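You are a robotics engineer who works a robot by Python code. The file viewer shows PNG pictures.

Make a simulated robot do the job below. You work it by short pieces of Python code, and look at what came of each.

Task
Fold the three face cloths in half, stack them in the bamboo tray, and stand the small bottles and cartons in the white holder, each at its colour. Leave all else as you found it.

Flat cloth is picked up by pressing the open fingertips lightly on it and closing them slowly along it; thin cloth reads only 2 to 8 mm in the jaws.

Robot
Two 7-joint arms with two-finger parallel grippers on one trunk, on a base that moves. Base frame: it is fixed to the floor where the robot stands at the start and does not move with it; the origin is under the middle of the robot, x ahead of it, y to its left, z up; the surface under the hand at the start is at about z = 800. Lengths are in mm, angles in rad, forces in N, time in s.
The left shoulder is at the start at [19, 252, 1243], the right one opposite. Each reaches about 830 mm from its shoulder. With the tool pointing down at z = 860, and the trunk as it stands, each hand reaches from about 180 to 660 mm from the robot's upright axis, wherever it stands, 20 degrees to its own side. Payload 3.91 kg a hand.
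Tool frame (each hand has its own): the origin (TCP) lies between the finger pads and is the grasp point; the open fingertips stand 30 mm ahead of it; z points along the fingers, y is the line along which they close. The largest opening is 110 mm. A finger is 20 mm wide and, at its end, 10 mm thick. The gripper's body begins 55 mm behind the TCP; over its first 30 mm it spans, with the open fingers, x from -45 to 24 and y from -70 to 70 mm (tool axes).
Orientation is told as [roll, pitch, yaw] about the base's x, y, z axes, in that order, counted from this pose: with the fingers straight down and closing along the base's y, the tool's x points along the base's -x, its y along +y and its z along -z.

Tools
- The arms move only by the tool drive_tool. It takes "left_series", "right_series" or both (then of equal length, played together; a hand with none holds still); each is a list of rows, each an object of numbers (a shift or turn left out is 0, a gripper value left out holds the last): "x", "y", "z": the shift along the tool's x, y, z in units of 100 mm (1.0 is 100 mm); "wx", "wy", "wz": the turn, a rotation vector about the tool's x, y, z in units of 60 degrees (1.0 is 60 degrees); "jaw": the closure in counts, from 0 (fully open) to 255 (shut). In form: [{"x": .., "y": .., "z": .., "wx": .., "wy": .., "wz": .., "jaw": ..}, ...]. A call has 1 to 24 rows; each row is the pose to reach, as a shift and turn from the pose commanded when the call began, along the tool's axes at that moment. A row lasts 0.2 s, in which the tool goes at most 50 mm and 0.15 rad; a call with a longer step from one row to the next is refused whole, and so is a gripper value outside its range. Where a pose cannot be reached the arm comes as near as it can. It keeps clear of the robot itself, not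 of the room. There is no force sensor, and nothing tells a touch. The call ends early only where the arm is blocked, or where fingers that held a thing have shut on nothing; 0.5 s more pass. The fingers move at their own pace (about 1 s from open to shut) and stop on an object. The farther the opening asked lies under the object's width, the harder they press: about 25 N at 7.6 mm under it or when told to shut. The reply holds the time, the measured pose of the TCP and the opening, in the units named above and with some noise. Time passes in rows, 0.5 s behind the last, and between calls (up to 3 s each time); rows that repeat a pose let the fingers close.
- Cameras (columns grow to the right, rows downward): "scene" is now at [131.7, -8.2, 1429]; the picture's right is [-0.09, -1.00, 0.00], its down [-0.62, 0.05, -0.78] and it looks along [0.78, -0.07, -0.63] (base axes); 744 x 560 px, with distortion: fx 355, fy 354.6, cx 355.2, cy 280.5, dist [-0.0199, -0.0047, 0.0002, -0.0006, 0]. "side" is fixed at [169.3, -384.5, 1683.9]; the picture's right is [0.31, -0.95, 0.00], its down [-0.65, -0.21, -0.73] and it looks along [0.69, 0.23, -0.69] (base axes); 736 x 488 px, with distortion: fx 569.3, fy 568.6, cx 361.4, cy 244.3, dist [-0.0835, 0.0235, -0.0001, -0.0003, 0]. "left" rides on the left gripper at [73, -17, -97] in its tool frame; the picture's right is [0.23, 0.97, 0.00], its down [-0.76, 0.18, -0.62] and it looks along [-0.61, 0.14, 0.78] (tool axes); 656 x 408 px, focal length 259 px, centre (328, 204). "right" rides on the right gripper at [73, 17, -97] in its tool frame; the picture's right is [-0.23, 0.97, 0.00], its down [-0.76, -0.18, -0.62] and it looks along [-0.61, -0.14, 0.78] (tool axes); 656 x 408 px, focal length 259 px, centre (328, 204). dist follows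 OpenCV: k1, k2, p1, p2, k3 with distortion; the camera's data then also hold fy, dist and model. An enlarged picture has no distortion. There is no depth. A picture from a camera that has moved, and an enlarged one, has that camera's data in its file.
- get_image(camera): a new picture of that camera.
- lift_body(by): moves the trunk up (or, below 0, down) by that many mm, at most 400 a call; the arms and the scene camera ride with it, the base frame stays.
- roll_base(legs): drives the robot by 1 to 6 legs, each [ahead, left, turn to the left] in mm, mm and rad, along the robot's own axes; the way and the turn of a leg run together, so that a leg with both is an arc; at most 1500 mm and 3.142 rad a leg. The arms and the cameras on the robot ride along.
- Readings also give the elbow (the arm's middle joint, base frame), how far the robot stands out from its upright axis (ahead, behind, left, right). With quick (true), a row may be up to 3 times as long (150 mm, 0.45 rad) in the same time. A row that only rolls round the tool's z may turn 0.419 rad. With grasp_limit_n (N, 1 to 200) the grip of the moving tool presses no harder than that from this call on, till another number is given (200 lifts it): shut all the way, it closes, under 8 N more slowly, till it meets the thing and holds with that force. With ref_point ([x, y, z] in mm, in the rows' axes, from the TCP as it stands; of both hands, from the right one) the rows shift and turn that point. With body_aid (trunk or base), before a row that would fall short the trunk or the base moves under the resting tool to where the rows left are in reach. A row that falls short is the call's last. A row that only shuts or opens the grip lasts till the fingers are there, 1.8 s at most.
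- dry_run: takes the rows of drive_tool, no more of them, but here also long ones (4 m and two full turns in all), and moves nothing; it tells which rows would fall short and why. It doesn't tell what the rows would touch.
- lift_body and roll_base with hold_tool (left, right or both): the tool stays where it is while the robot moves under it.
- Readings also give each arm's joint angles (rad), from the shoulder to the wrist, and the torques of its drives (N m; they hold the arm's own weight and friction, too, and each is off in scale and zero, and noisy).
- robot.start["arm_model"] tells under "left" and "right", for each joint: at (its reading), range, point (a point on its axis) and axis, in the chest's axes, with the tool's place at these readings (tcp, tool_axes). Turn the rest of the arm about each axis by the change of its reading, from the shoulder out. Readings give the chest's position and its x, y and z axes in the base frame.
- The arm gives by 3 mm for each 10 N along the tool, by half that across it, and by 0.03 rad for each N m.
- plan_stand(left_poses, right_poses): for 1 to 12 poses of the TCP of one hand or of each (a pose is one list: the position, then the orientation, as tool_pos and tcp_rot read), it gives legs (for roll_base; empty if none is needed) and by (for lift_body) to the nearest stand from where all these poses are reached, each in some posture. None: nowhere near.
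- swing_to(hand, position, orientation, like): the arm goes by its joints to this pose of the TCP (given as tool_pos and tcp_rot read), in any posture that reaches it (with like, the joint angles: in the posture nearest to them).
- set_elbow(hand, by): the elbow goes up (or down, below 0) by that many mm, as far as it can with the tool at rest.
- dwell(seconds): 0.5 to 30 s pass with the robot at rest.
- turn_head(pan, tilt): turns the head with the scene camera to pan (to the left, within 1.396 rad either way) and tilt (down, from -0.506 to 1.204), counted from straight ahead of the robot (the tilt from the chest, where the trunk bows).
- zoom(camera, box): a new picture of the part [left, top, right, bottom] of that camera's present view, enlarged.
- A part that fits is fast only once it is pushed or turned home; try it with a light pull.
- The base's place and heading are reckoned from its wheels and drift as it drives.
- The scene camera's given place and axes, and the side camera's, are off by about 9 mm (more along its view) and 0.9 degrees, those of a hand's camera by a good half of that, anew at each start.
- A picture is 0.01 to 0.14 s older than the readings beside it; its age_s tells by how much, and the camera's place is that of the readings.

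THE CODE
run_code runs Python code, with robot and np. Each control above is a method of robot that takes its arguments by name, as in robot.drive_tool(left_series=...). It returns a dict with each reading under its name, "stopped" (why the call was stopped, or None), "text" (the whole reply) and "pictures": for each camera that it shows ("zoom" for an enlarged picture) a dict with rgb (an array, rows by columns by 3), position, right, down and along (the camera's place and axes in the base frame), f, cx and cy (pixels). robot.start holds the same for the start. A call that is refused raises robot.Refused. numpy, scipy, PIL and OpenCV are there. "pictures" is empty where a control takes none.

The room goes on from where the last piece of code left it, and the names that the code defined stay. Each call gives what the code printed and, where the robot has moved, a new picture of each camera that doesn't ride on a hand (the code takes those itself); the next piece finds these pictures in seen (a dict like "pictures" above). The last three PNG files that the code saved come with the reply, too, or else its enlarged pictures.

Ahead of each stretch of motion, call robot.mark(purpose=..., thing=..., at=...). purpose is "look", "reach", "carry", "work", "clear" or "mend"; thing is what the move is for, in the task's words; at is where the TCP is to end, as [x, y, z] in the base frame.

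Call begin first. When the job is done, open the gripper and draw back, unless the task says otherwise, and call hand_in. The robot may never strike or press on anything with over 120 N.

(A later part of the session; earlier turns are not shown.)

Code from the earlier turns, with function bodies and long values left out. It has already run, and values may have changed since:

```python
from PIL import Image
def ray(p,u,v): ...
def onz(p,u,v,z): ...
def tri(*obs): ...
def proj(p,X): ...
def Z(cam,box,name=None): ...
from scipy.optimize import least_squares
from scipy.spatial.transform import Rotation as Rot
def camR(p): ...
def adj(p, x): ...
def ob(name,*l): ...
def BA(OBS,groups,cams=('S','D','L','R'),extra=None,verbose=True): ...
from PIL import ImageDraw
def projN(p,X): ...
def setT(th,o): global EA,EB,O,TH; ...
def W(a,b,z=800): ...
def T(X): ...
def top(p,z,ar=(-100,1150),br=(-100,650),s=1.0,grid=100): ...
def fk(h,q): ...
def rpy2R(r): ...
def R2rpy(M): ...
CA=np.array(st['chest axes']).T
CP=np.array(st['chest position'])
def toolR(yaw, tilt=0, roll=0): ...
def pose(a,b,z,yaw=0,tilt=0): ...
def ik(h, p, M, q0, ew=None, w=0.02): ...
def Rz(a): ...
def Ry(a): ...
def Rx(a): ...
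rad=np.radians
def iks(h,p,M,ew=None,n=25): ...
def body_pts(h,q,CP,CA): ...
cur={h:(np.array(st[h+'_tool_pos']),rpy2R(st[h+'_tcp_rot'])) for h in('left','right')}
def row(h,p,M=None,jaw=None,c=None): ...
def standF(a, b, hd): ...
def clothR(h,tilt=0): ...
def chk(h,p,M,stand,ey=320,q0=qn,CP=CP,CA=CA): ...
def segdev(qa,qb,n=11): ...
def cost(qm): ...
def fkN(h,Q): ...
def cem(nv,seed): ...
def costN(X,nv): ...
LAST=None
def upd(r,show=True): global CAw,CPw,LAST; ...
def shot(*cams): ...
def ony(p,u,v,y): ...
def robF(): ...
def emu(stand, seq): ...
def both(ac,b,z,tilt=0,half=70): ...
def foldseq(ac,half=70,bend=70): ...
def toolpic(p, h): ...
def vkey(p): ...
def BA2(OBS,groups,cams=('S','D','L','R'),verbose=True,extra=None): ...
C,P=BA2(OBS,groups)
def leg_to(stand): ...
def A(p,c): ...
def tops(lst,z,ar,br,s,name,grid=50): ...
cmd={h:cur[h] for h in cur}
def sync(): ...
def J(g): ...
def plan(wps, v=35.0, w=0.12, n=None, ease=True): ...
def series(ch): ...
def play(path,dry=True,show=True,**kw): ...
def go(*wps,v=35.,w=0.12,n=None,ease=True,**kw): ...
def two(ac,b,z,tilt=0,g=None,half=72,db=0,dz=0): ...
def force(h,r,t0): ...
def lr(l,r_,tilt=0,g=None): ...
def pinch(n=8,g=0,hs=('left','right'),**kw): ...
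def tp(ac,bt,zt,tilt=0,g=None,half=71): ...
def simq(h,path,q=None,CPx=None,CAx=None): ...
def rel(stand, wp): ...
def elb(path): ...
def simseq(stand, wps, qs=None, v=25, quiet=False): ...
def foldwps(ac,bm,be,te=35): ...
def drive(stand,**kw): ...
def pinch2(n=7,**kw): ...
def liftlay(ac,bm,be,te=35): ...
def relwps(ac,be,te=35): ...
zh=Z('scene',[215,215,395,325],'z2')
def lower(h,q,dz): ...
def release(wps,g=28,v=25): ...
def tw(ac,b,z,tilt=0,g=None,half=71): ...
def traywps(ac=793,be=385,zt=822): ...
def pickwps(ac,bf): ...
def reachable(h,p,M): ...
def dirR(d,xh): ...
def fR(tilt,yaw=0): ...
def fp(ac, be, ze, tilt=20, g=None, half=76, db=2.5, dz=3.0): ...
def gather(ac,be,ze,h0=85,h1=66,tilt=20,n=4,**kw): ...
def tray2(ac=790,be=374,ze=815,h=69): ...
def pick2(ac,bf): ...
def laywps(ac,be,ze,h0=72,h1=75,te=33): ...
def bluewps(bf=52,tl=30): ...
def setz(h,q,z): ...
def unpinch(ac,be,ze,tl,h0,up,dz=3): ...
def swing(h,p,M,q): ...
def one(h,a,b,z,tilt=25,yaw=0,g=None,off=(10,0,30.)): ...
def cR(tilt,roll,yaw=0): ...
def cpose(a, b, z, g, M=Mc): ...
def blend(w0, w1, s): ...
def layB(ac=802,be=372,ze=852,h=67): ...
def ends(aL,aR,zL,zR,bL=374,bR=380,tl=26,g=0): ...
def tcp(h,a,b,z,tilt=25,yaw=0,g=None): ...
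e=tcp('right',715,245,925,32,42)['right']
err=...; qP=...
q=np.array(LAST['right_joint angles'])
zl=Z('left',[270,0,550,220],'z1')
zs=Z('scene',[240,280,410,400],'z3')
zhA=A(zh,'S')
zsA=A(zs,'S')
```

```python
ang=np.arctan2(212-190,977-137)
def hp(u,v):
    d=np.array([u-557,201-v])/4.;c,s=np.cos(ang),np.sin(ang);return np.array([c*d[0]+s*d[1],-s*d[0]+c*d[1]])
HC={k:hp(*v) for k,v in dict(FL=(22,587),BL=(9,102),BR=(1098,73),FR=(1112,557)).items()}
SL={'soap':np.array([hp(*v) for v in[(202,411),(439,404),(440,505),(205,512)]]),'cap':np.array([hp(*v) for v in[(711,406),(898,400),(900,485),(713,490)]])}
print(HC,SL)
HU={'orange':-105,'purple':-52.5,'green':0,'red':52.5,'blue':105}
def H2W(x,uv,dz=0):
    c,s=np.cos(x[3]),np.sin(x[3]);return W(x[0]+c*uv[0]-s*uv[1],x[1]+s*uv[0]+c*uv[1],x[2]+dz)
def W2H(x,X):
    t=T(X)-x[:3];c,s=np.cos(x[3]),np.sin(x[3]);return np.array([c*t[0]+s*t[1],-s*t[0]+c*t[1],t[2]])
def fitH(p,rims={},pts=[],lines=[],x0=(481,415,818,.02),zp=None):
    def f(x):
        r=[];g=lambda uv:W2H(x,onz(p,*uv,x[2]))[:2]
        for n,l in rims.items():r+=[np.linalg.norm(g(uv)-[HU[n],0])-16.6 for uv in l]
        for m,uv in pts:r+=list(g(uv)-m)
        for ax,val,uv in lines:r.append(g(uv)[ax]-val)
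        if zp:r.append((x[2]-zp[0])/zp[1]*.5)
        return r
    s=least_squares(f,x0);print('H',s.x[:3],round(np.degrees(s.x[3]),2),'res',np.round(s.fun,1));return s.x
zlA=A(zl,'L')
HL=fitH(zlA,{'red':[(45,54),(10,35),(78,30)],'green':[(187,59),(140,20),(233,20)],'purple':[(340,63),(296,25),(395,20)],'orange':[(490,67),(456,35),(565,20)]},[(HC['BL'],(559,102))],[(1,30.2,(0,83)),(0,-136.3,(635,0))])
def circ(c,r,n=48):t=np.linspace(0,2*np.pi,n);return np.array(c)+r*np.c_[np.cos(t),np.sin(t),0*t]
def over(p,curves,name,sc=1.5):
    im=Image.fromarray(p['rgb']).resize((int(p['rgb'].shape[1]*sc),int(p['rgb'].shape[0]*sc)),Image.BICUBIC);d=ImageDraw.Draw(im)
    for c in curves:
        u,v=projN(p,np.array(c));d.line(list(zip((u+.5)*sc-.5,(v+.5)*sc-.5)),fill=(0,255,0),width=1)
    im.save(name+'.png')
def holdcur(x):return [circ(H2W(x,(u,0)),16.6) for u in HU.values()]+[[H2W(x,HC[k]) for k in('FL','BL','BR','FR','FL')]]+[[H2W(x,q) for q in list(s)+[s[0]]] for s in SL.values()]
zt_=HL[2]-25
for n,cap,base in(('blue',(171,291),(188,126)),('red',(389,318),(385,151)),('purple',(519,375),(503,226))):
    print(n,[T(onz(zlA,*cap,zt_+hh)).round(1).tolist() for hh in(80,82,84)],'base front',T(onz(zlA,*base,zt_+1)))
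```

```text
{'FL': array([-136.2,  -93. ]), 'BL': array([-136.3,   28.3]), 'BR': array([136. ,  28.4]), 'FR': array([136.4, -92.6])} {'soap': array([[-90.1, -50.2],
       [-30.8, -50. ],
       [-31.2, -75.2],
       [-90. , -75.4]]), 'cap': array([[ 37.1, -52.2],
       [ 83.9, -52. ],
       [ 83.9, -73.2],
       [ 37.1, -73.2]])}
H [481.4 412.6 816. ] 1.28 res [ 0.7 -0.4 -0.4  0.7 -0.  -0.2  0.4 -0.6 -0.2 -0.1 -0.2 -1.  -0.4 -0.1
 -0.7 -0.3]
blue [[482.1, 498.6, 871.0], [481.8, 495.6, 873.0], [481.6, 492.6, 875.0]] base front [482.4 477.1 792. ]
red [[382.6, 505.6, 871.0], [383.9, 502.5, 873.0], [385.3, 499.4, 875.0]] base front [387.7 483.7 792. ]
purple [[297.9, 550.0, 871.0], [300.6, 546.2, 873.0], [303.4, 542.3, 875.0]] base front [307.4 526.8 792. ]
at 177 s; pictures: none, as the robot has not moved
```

```python
HL=fitH(zlA,{'red':[(45,54),(10,35),(78,30)],'green':[(187,59),(140,20),(233,20)],'purple':[(340,63),(296,25),(395,20)],'orange':[(490,67),(456,35),(565,20)]},[(HC['BL'],(559,102))],[(1,28.35,(0,83)),(0,-136.3,(635,0))])
zT=HL[2]-25
def botcur(X):return [circ(X+[0,0,1.5],14.7),circ(X+[0,0,62],14.7),circ(X+[0,0,84.5],11)]
def botfit(p,cap,base,zT):
    # cap top centre and nearest point of the foot
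    def f(x):
        c=W(x[0],x[1],zT+x[2]);d=c[:2]-p['position'][:2];d/=np.linalg.norm(d)
        b=onz(p,*base,c[2]+1.0)
        return list(proj(p,c+[0,0,84.5])-cap)+[(np.linalg.norm(b[:2]-c[:2])-14)*2,x[2]/1.5]
    s=least_squares(f,np.r_[T(onz(p,*cap,zT+84.5))[:2],0]);print(s.x,np.round(s.fun,1));return W(s.x[0],s.x[1],zT+s.x[2])
BT={n:botfit(zlA,cap,base,zT) for n,cap,base in(('blue',(171,291),(188,126)),('red',(389,318),(385,151)),('purple',(519,375),(503,226)))}
over(zlA,holdcur(HL)+sum([botcur(X) for X in BT.values()],[]),'t1',1.8)
```

```text
H [481.4 413.  816. ] 1.52 res [ 0.1 -0.7 -0.7  0.4 -0.1 -0.3  0.3 -0.6 -0.2 -0.  -0.2 -1.  -0.3  0.1
  0.4 -0.4]
[481.4 490.6   0.7] [ 0.  -0.3  0.2  0.5]
[386.3 497.    0.8] [ 0.  -0.4  0.2  0.5]
[304.9 540.1   0.5] [ 0.  -0.3  0.1  0.4]
at 177 s; pictures: t1.png
```

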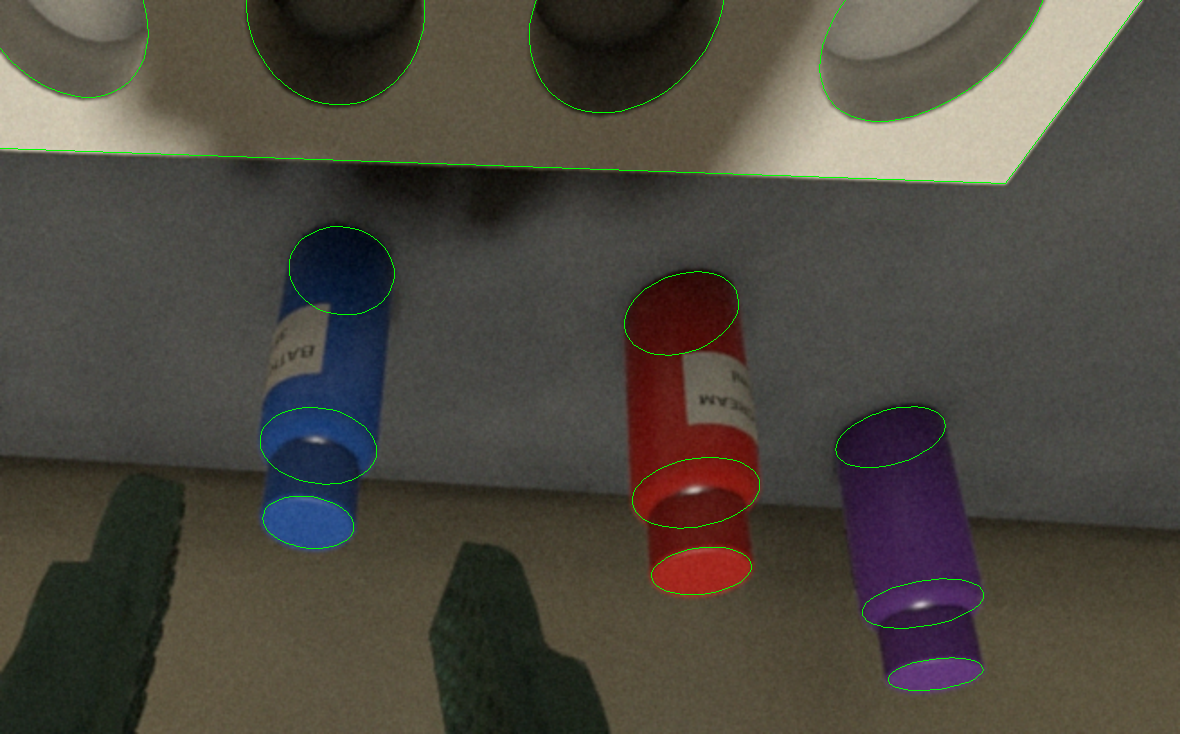

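```python
GH=54.;GO=np.array([0,0,14.])
def bp(X,dz=0,yaw=0,tilt=28,g=None,back=0,gh=GH):
    # X: foot of the thing
    M=fR(tilt,yaw);return {'left':(np.array(X)+[0,0,gh+dz]-M@GO-M[:,2]*back,M,g)}
def grip(n=8,g=0):
    r=play([{'left':(cmd['left'][0],cmd['left'][1],g)}],dry=False,grasp_limit_n=n);return r
X=BT['blue'];yw=-12
w=[bp(X,0,yw,g=46,back=50),bp(X,0,yw,g=46)]
pth=plan(w,22);elb(pth)
robot.mark(purpose='reach',thing='blue bottle',at=w[-1]['left'][0].tolist())
r=play(pth)
zl=Z('left',[210,0,450,260],'z1');over(A(zl,'L'),botcur(X),'t1',1.5)
```

```text
left elbow a 249.0 283.0 zmin 1014.0 end [ 283.  145. 1032.] [1.01, -0.08, -0.77, 0.96, 0.26, -1.2, 0.49] err 0.0
t 178.5 stopped None {}
  left [479.6 484.1 857.7] gap 44.7 elb [ 284.1  144.2 1031. ] q [1.01, -0.08, -0.76, 0.96, 0.26, -1.2, 0.48]
  right [714.9 245.6 925.5] gap 80.3 elb [902.6 -80.1 953. ] q [0.19, 0.52, -0.14, 2.28, 0.73, -1.55, -0.2]
at 178 s; pictures: scene, side, z1.png, t1.png
```

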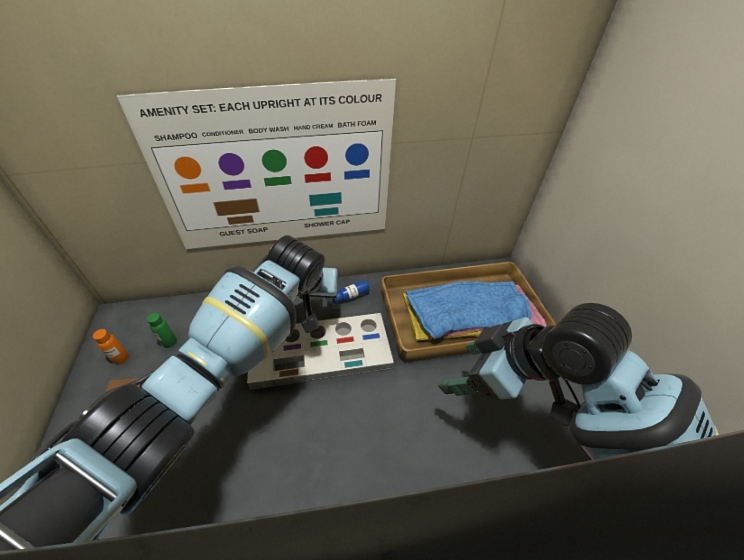

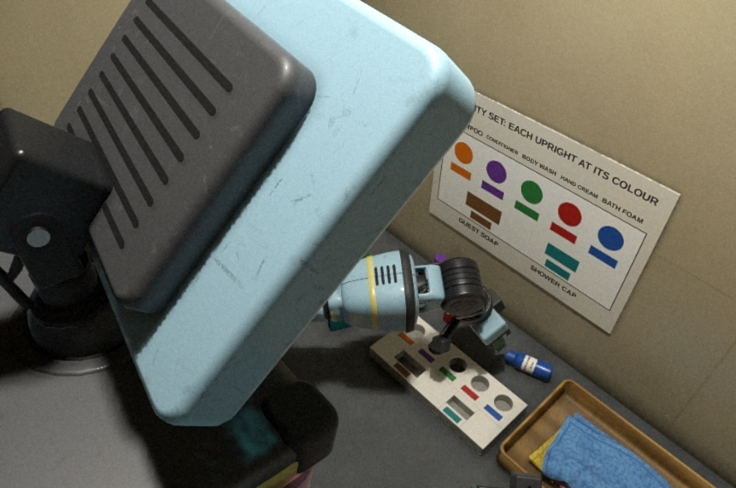

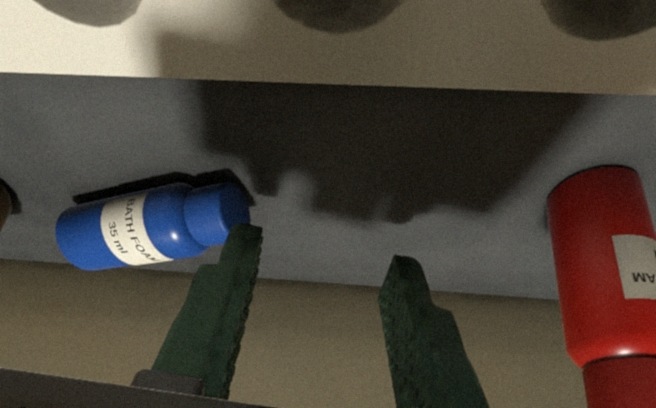

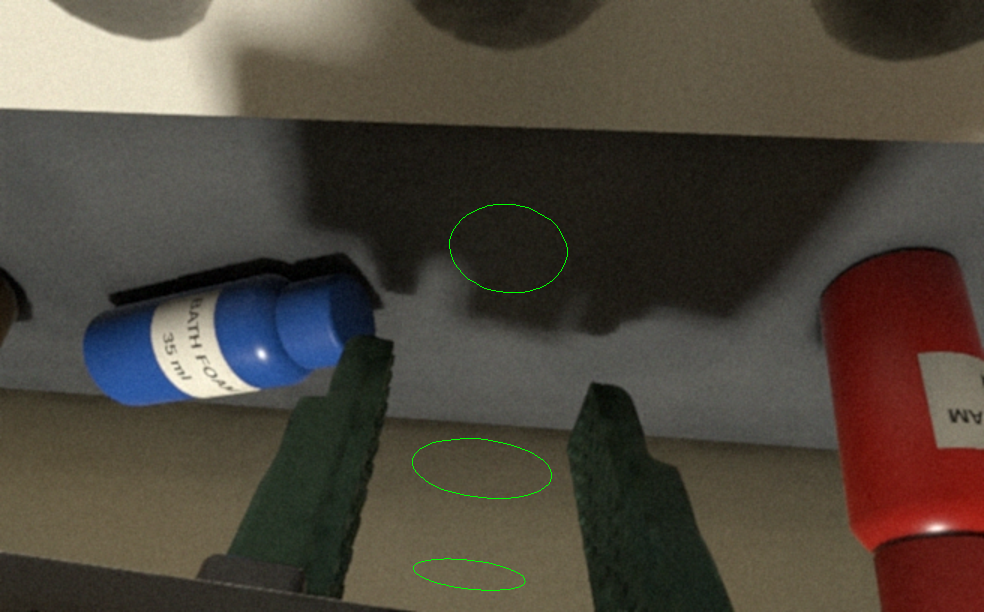

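```python
for s in pth:
    p,M,g=s['left'];print(T(p),round(g,1),'cap in tool',M.T@(X+[0,0,84.5]-p),'shoulder',M.T@(X+[0,0,62]-p))
print(LAST['text'])
zl=Z('left',[180,40,400,200],'z1');zr=Z('right',[250,150,450,280],'z2');zd=Z('side',[440,300,600,420],'z3')
```

```text
[471.8 435.5 934.5] 44.7 cap in tool [-21.8   2.3  77.8] shoulder [-11.2   2.3  97.7]
[473.2 447.7 920.7] 45.5 cap in tool [-17.6   0.9  59.9] shoulder [-7.1  0.9 79.8]
[474.9 459.8 904.3] 46.0 cap in tool [-14.6   0.1  39.7] shoulder [-4.   0.1 59.5]
[476.8 470.4 887. ] 46.0 cap in tool [-13.2  -0.3  19.3] shoulder [-2.7 -0.3 39.1]
[478.6 478.8 870.7] 46.0 cap in tool [-13.3  -0.3   0.9] shoulder [-2.8 -0.3 20.7]
[480.  484.2 858. ] 46.0 cap in tool [-14.3   0.  -12.9] shoulder [-3.8  0.   6.9]
time: 178.5
left_tool_pos: [846.7, -412.9, 857.7]
left_tcp_rot: [0.002, -0.488, -0.745]
left_finger_gap: 44.7
left_joint angles: [1.009, -0.084, -0.761, 0.962, 0.255, -1.201, 0.478]
left_joint torques: [19.35, -4.41, 2.55, 5.62, -0.1, 0.42, 0.06]
left_elbow: [653.0, -72.0, 1031.0]
right_tool_pos: [521.8, -494.6, 925.5]
right_tcp_rot: [0.002, -0.56, 0.201]
right_finger_gap: 80.3
right_joint angles: [0.192, 0.524, -0.14, 2.279, 0.73, -1.552, -0.195]
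right_joint torques: [6.92, 3.79, 4.32, 6.45, 0.05, 0.7, -0.12]
right_elbow: [145.9, -491.1, 953.0]
left joints allow a turn about the tool's z of: [4.014, -1.571]
trunk travel left (down, up): [-496.0, 18.0]
robot x, y, heading: [315.1, -109.6, -0.527]
stands out: [640.0, 280.0, 310.0, 490.0]
chest position: [315.1, -109.8, 1247.7]
chest axes: [[0.8459, -0.4943, -0.2002], [0.5045, 0.8634, 0.0], [0.1729, -0.101, 0.9798]]
head pan, tilt: [-0.15, 0.798]
at 178 s; pictures: z1.png, z2.png, z3.png
```

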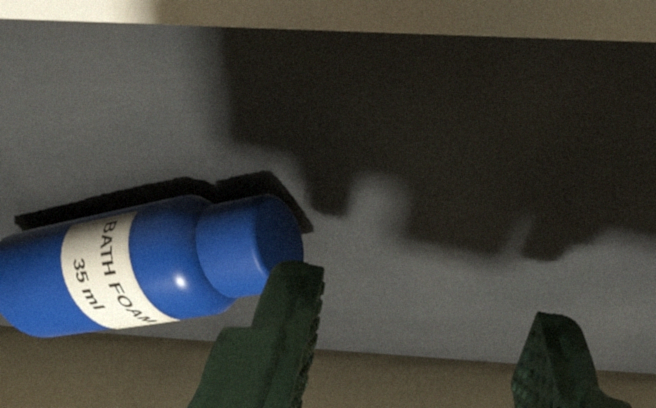

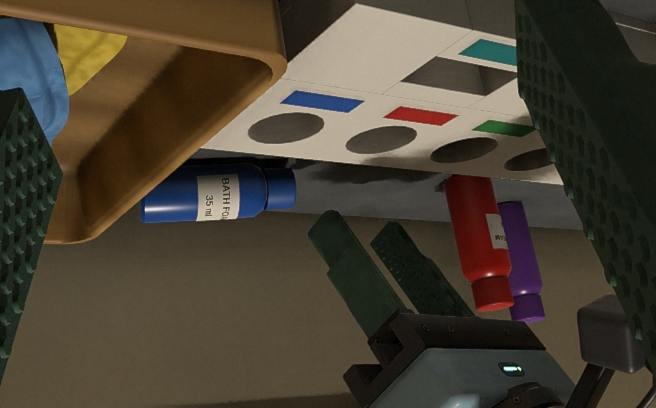

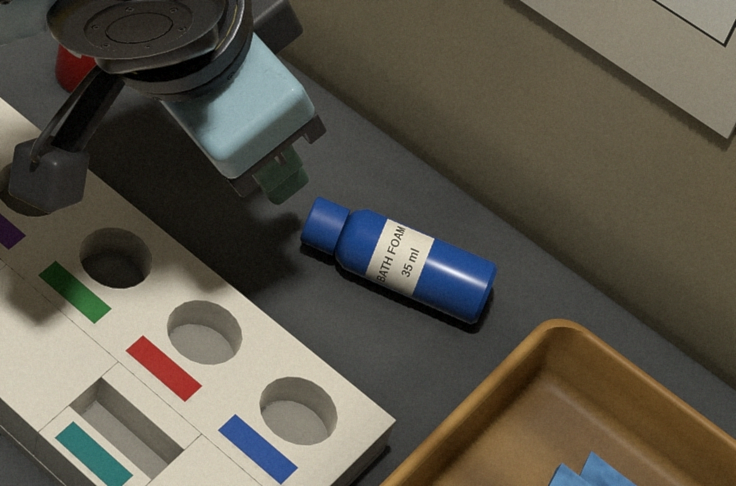

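```python
zl=Z('left',[210,60,370,180],'z1');zlA=A(zl,'L')
def lying(c,e):
    e=np.array(e,float);u=np.cross(e,[0,0,1.]);t=np.linspace(0,2*np.pi,40)[:,None]
    return [c+e*s+r*(np.cos(t)*u+np.sin(t)*np.array([0,0,1.])) for s,r in((0,11.3),(16,11.3),(23,14.7),(83,14.7))]
zdA=A(zd,'D');zrA=A(zr,'R')
c=onz(zdA,313,222,811);b=onz(zdA,482,293,811);print('side',T(c),T(b),'hole5',T(onz(zdA,298,411,821)),'hole3',T(onz(zdA,115,258,821)))
zl0=A(robot.zoom(camera='left',box=[210,0,450,260])['pictures']['zoom'],'L')
c=onz(zl0,236,213,807);print(T(c))
ea=rad(26);e=np.r_[np.cos(ea)*EA+np.sin(ea)*EB,0]
over(zlA,lying(c,e),'t1',1.5)
```

```text
side [526.4 505.4 811. ] [602.  533.6 811. ] hole5 [587.7 414.6 821. ] hole3 [482.7 412.7 821. ]
[520.7 504.2 807. ]
at 178 s; pictures: z1.png, t1.png
```

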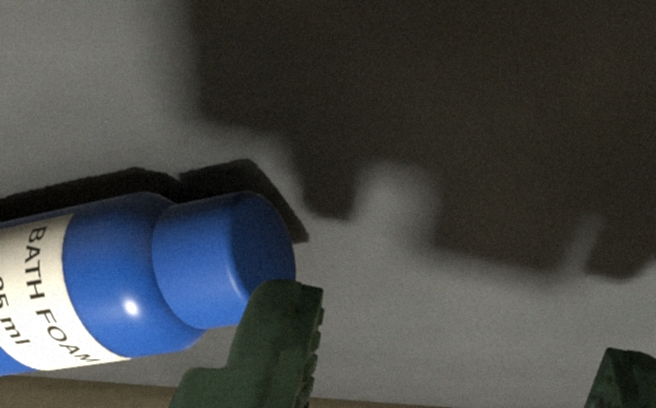

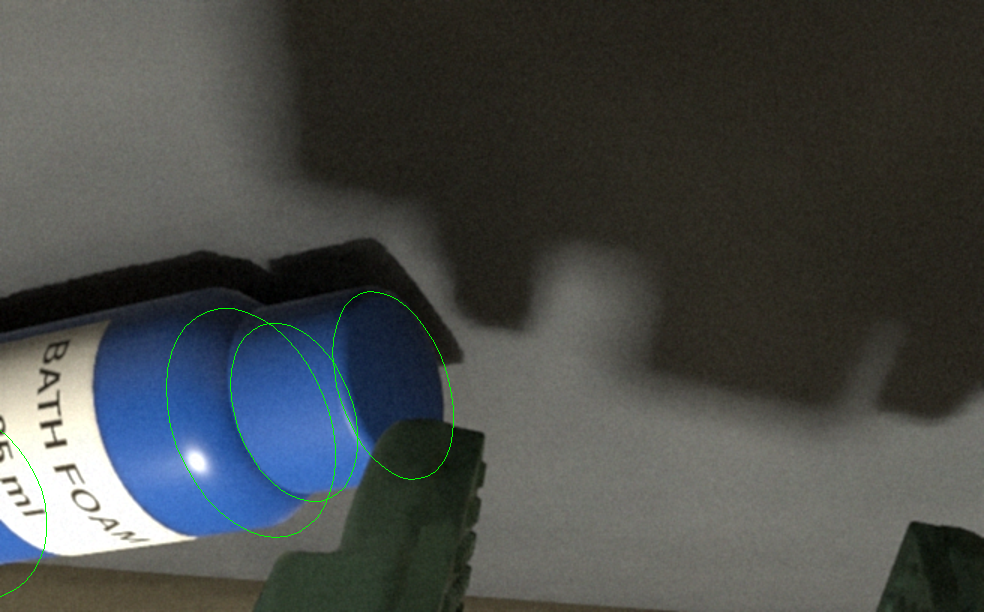

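```python
ea=rad(19.5);eL=np.r_[np.cos(ea)*EA+np.sin(ea)*EB,0];cL=W(521.3,504,807)
over(zl0,lying(cL,eL),'t1',1.5)
G=cL+eL*33   # grip point, 51 mm from the foot
Mp=fR(-45,90+19.5);print(T(W(0,0,0)+100*Mp[:,2]),T(W(0,0,0)+100*Mp[:,0]))
GO2=np.array([0,0,22.5])
pP=G-Mp@GO2
for fwd in(0,45,60):
    sX=(488.2,-127.9+fwd,0.3);Rr,t=standF(*sX);CPx=t+Rr@CP;CAx=Rr@CA
    print(fwd)
    for q in iks('left',CAx.T@(pP-CPx),CAx.T@Mp,lambda pts:0.02*(T(CPx+CAx@pts[3])[0]-270),n=14):print('  ',q.round(2).tolist(),T(CPx+CAx@fk('left',q)[2][3]),T(CPx+CAx@fk('left',q)[2][5]))
```

```text
[ 66.7  23.6 -70.7] [66.7 23.6 70.7]
0
45
   [1.1, -0.04, -0.97, 0.64, 1.37, -0.8, 2.13] [ 271.6  205.1 1049.2] [410.7 464.9 957.3]
   [1.54, -0.11, -2.52, 0.64, -2.84, -0.46, 1.52] [ 289.6  249.1 1141.8] [410.7 464.9 957.3]
   [1.12, -0.03, -1.03, 0.64, -1.71, 0.78, -1.01] [ 269.   207.7 1052.4] [410.7 464.9 957.3]
   [1.42, -0.02, -2.04, 0.64, -0.5, 0.48, -1.26] [ 266.4  242.5 1115.3] [410.7 464.9 957.3]
   [1.45, -0.03, -2.12, 0.64, 2.77, -0.47, 1.83] [ 269.4  244.3 1120.5] [410.7 464.9 957.3]
60
   [0.98, -0.04, -0.74, 0.79, -2.05, 0.9, -0.96] [ 269.5  198.  1021.2] [410.7 464.9 957.3]
   [0.97, -0.05, -0.71, 0.79, 1.07, -0.91, 2.18] [ 271.4  196.7 1020.1] [410.7 464.9 957.3]
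   [1.55, -0.04, -2.38, 0.79, 0.08, 0.36, -1.53] [ 267.1  268.9 1147.6] [410.7 464.9 957.3]
at 178 s; pictures: t1.png
```

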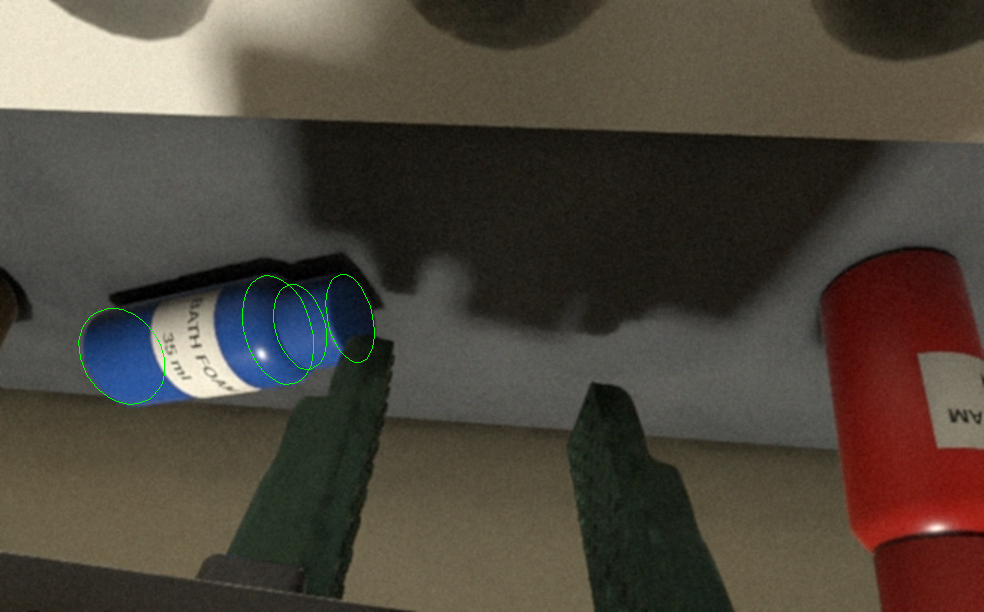

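```python
Mp=fR(-42,90+19.5);pP=G-Mp@GO2
sK2=(488.2,-83,0.3)
hov={'left':(pP+[0,0,62]-Mp[:,2]*25,Mp,52)}
hv_=rel(sK2,hov)
M0=cmd['left'][1];Mm=M0@Rot.from_rotvec(.3*Rot.from_matrix(M0.T@Mp).as_rotvec()).as_matrix()
w=[{'left':(W(480,470,900),M0,48)},{'left':(W(490,462,935),Mm,50)},hv_]
pth=plan(w,30,w=.14);elb(pth);print(len(pth))
def lowpts(p,M):return [p+M@np.array(x,float) for x in([0,32,30],[0,-32,30],[-45,20,-85],[-45,-20,-115],[-45,20,-115],[24,54,-55],[24,-54,-55],[-24,54,-55],[-24,-54,-55],[85,-17,-80],[0,0,-190])]
for s in pth[::3]+pth[-1:]:
    L_=np.array([T(x) for x in lowpts(*s['left'][:2])]);print(L_[:,0].min().round(),L_[:,1].max().round(),L_[:,2].round().tolist())
robot.mark(purpose='mend',thing='blue bottle',at=pP.tolist())
r=play(pth)
r=drive(sK2)
L8,=shot('left');zr=Z('right',[250,130,480,290],'z2')
```

```text
left elbow a 271.0 353.0 zmin 1023.0 end [ 353.  113. 1023.] [0.89, -0.37, 0.06, 1.03, 0.33, -1.39, 2.04] err 0.0
26
417.0 499.0 [847.0, 847.0, 969.0, 996.0, 996.0, 911.0, 911.0, 933.0, 933.0, 904.0, 1041.0]
419.0 488.0 [881.0, 882.0, 1004.0, 1031.0, 1030.0, 945.0, 946.0, 967.0, 968.0, 940.0, 1076.0]
423.0 476.0 [895.0, 904.0, 1018.0, 1052.0, 1046.0, 961.0, 977.0, 978.0, 995.0, 972.0, 1102.0]
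421.0 489.0 [897.0, 916.0, 1016.0, 1056.0, 1044.0, 967.0, 999.0, 974.0, 1007.0, 1002.0, 1114.0]
418.0 501.0 [895.0, 918.0, 1005.0, 1047.0, 1033.0, 968.0, 1006.0, 966.0, 1004.0, 1020.0, 1112.0]
411.0 507.0 [894.0, 916.0, 991.0, 1031.0, 1018.0, 970.0, 1007.0, 957.0, 994.0, 1033.0, 1104.0]
411.0 507.0 [893.0, 910.0, 974.0, 1011.0, 1000.0, 971.0, 999.0, 949.0, 978.0, 1038.0, 1090.0]
407.0 502.0 [889.0, 899.0, 958.0, 988.0, 982.0, 968.0, 984.0, 941.0, 957.0, 1034.0, 1071.0]
403.0 504.0 [884.0, 886.0, 942.0, 966.0, 965.0, 963.0, 967.0, 932.0, 935.0, 1024.0, 1051.0]
402.0 504.0 [882.0, 882.0, 937.0, 960.0, 960.0, 961.0, 961.0, 929.0, 929.0, 1021.0, 1045.0]
t 184.4 stopped None {}
  left [521.9 459.3 903.9] gap 50.7 elb [ 313.5  122.1 1015. ] q [0.9, -0.22, -0.21, 1.04, 0.56, -1.32, 2.19]
  right [714.8 245.5 925. ] gap 80.3 elb [902.6 -80.1 953. ] q [0.19, 0.52, -0.14, 2.28, 0.73, -1.55, -0.2]
t 185.9 stopped None {}
  left [522.6 503.9 904.9] gap 50.7 elb [ 314.4  167.8 1015. ] q [0.9, -0.22, -0.21, 1.04, 0.56, -1.32, 2.19]
  right [715.5 290.  925.2] gap 80.3 elb [903.9 -35.2 952.9] q [0.19, 0.52, -0.14, 2.28, 0.73, -1.55, -0.2]
stand [487.5 -79.8] 0.1 [630.0, 280.0, 320.0, 490.0]
at 186 s; pictures: scene, side, left.png, z2.png
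```

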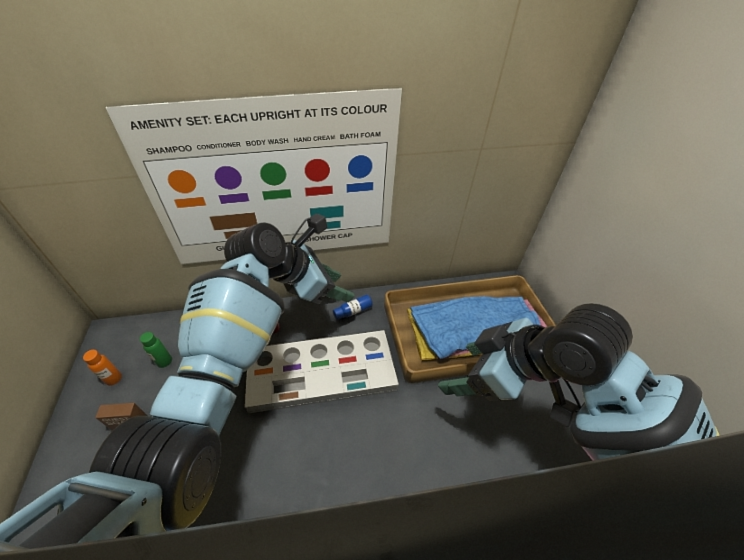

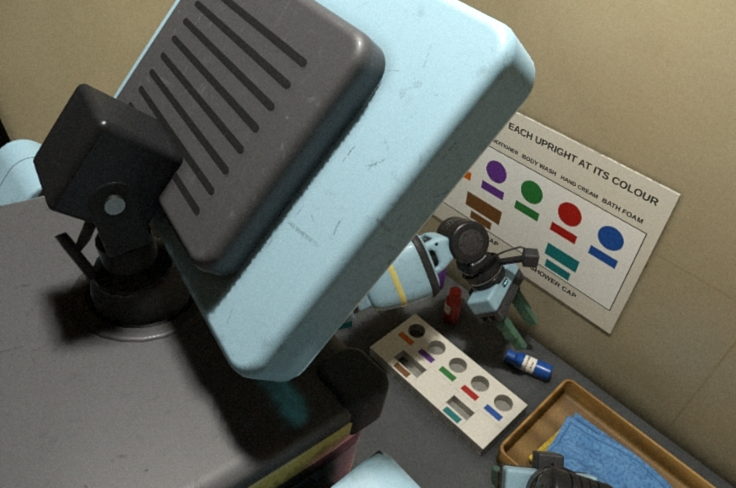

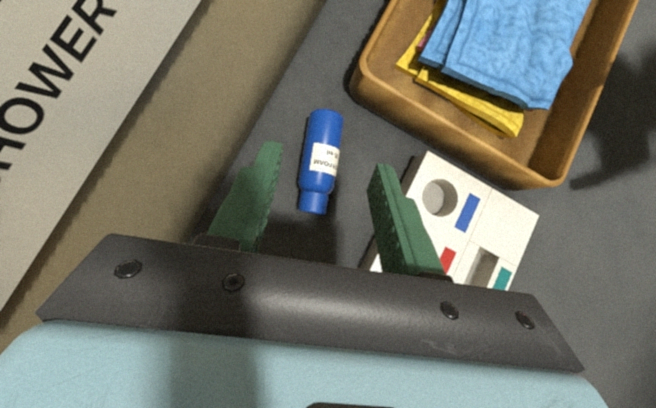

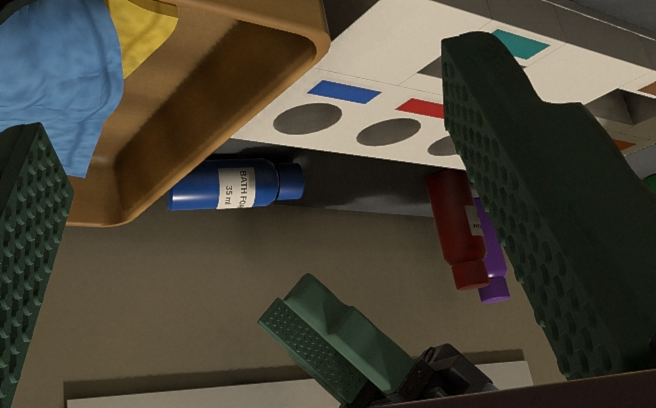

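```python
np.set_printoptions(precision=2,suppress=True)
pL,pR=shot('left','right')
aL=A(pL,'L');aR=A(pR,'R')
cur_=lying(cL,eL)+holdcur(HL)+botcur(BT['red'])+botcur(BT['purple'])
over(aL,cur_,'oL',2)
zR=A(Z('right',[250,130,480,290]),'R')
over(zR,cur_,'oR',1.5)
zL=A(Z('left',[240,70,420,250]),'L')
over(zL,cur_,'ozL',1.5)
print(T(cL),T(cL+83*eL),T(cmd['left'][0]),T(pP))
```

```text
[521.3 504.  807. ] [599.54 531.71 807.  ] [522.59 503.85 904.9 ] [538.22 509.99 823.72]
at 186 s; pictures: oL.png, oR.png, ozL.png
```

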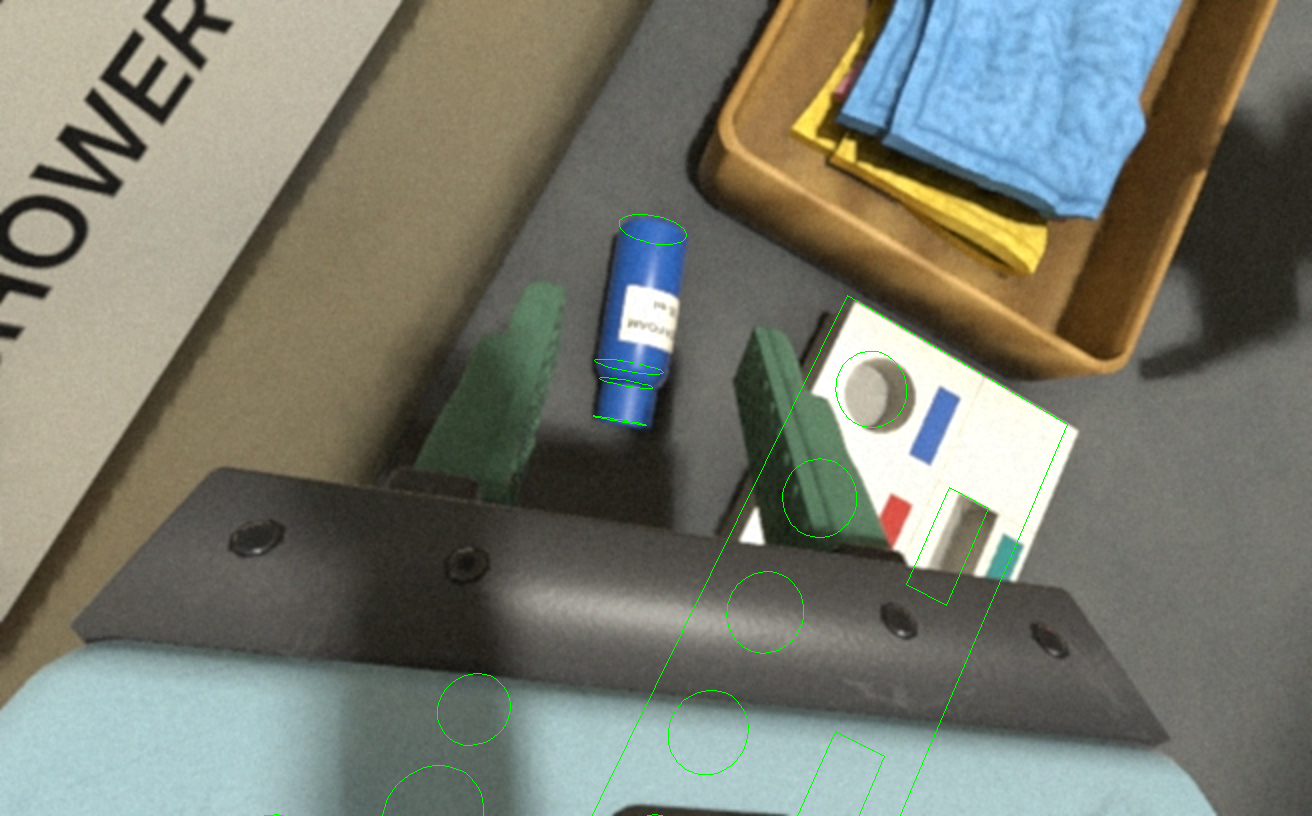

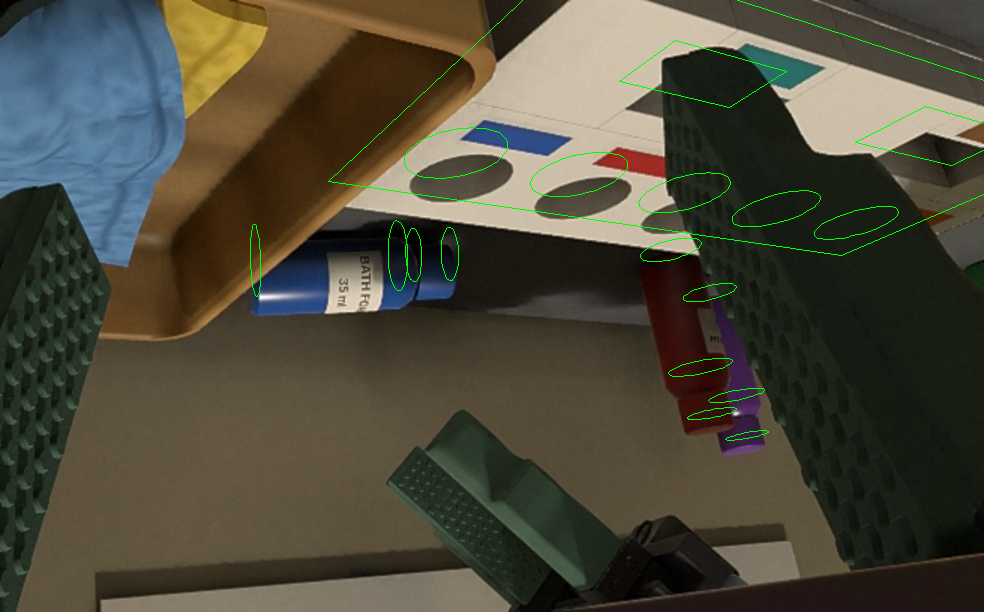

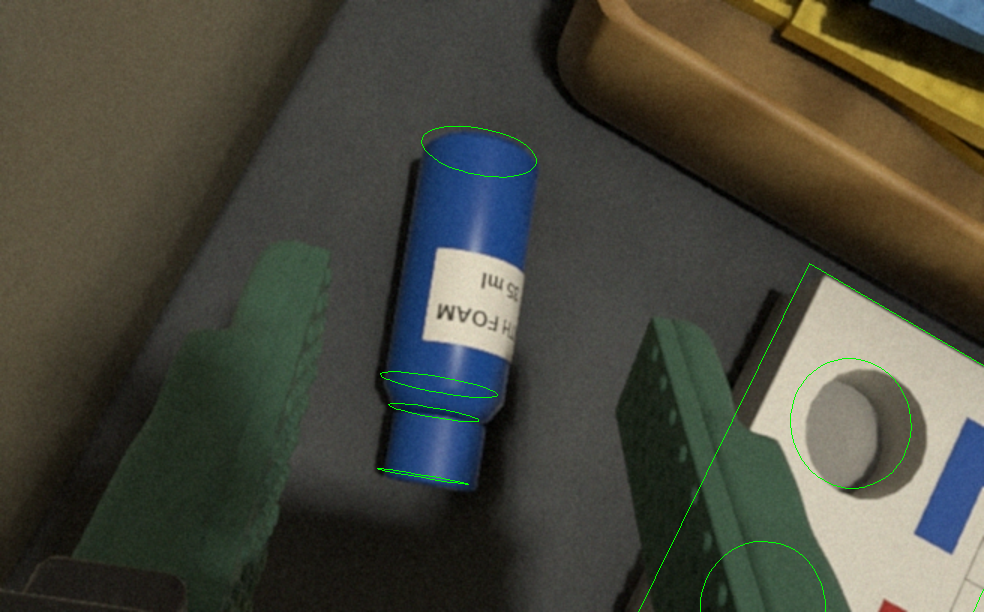

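```python
k=1/1.5
c0=onz(zL,429*k,480*k,807); 
e1=(onz(zL,386*k,372*k,807)+onz(zL,506*k,394*k,807))/2
e2=(onz(zL,421*k,150*k,807)+onz(zL,537*k,166*k,807))/2
ee=e2-e1;ee/=np.linalg.norm(ee)
print(T(c0),T(e1),T(e2),np.degrees(np.arctan2(*(T(e2)-T(e1))[[1,0]])),np.linalg.norm(onz(zL,386*k,372*k,807)-onz(zL,506*k,394*k,807)))
c1=e1+ee*((c0-e1)@ee)
over(zL,lying(c1,ee),'ozL',1.5)
ang=np.degrees(np.arctan2(*(T(e2)-T(e1))[[1,0]]))
Mp2=fR(-42,90+ang);G=c1+33*ee;pP=G-Mp2@GO2
print(T(pP));print(np.array([T(x) for x in lowpts(pP,Mp2)]).round())
pa=plan([{'left':(pP-Mp2[:,2]*10+[0,0,25],Mp2,50)},{'left':(pP,Mp2,50)}],v=20)
elb(pa);print(len(pa))
print(T(BT['red']))
```

```text
[521.24 502.18 807.  ] [544.41 510.18 807.  ] [598.45 530.92 807.  ] 20.995442683468422 30.424651965868577
[538.29 507.84 823.72]
[[568. 485. 801.]
 [546. 545. 801.]
 [461. 457. 857.]
 [428. 487. 879.]
 [442. 450. 879.]
 [540. 451. 881.]
 [501. 551. 881.]
 [507. 438. 849.]
 [468. 539. 849.]
 [541. 527. 940.]
 [420. 462. 965.]]
left elbow a 316.0 325.0 zmin 1014.0 end [ 325.  175. 1028.] [0.95, -0.25, -0.19, 0.68, 0.59, -1.05, 2.04] err 0.0
5
[386.27 497.05 791.81]
at 186 s; pictures: ozL.png
```

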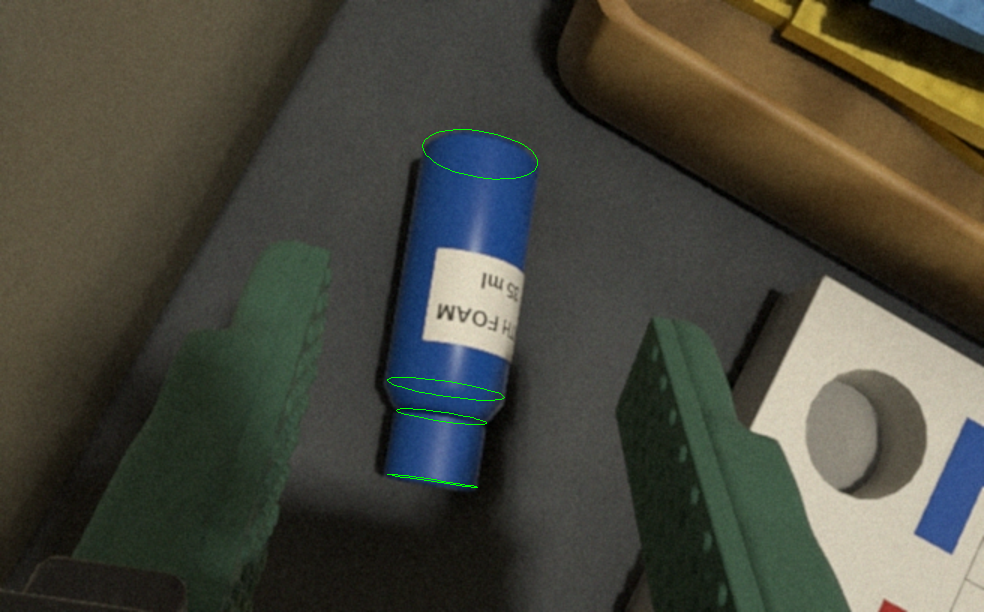

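```python
robot.mark(purpose='mend',thing='blue bottle',at=pP.tolist())
r=play(pa)
pL,pR=shot('left','right')
zR=Z('right',[250,130,480,290],'zR')
print(T(cur['left'][0]) if isinstance(cur,dict) else None)
```

```text
t 187.4 stopped None {}
  left [538.6  508.99 823.3 ] gap 50.7 elb [ 325.84  175.45 1027.9 ] q [0.95, -0.26, -0.18, 0.68, 0.58, -1.05, 2.04]
  right [715.64 290.98 925.1 ] gap 80.3 elb [903.94 -35.19 952.9 ] q [0.19, 0.52, -0.14, 2.28, 0.73, -1.55, -0.2]
[538.6  508.99 823.3 ]
at 187 s; pictures: scene, side, left.png, right.png, zR.png
```

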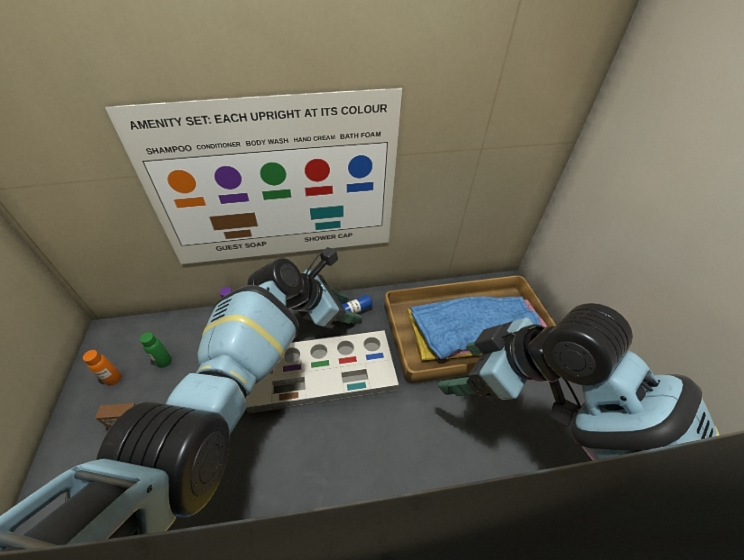

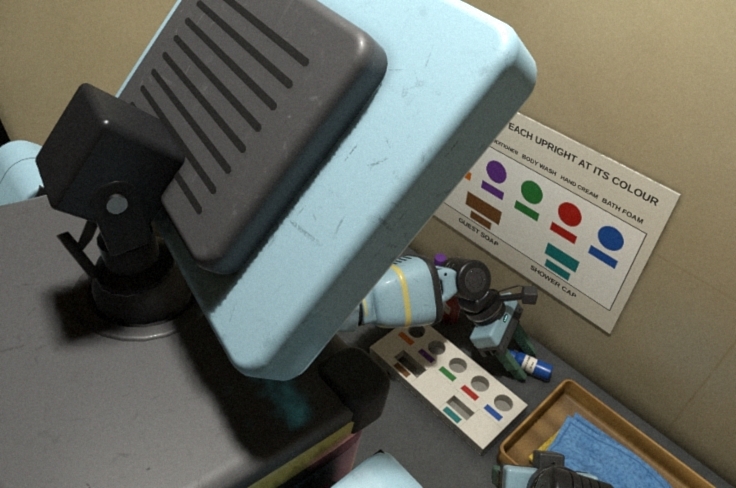

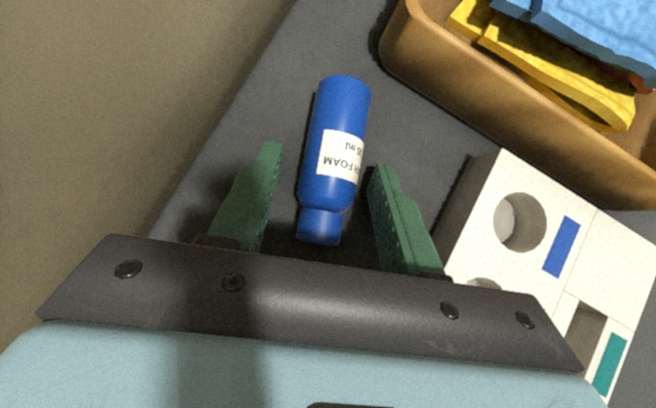

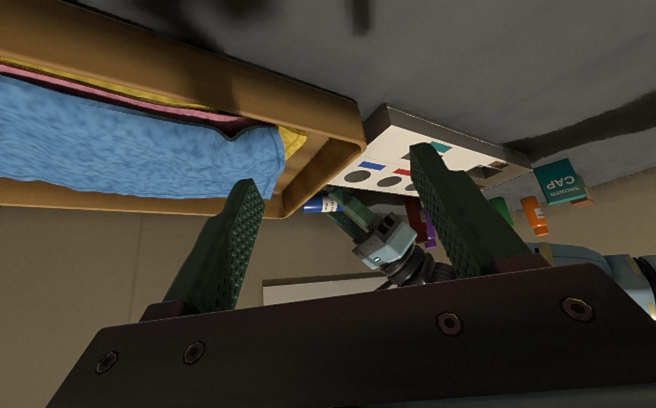

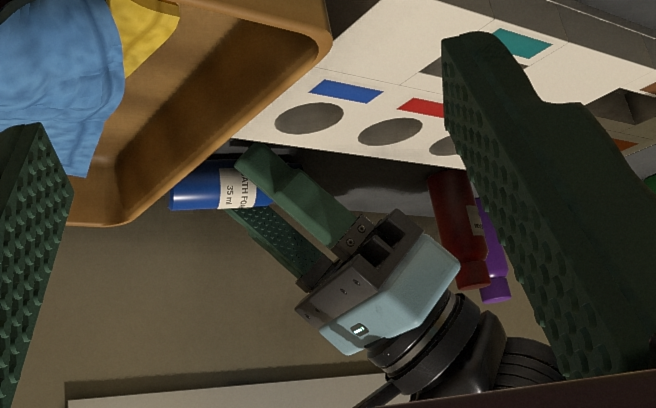

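```python
print(C['L'])
zL2r=Z('left',[240,60,420,260]);zL2=A(zL2r,'L')
p,M=cur['left'][:2]
def fing(p,M,g):
    o=[]
    for s in(1,-1):
        o.append([p+M@np.array(x,float) for x in([10,s*g/2,-10],[10,s*g/2,30],[-10,s*g/2,30],[-10,s*g/2,-10])])
        o.append([p+M@np.array(x,float) for x in([10,s*g/2,30],[10,s*(g/2+10),30],[10,s*(g/2+10),15])])
    return o
over(zL2,lying(c1,ee)+fing(p,M,50.7),'ozL',2)
over(zL2r,lying(c1,ee)+fing(p,M,50.7),'ozLraw',2)
```

```text
[ 0.74 -2.86  2.1  -0.01 -0.    0.  ]
at 187 s; pictures: ozL.png, ozLraw.png
```

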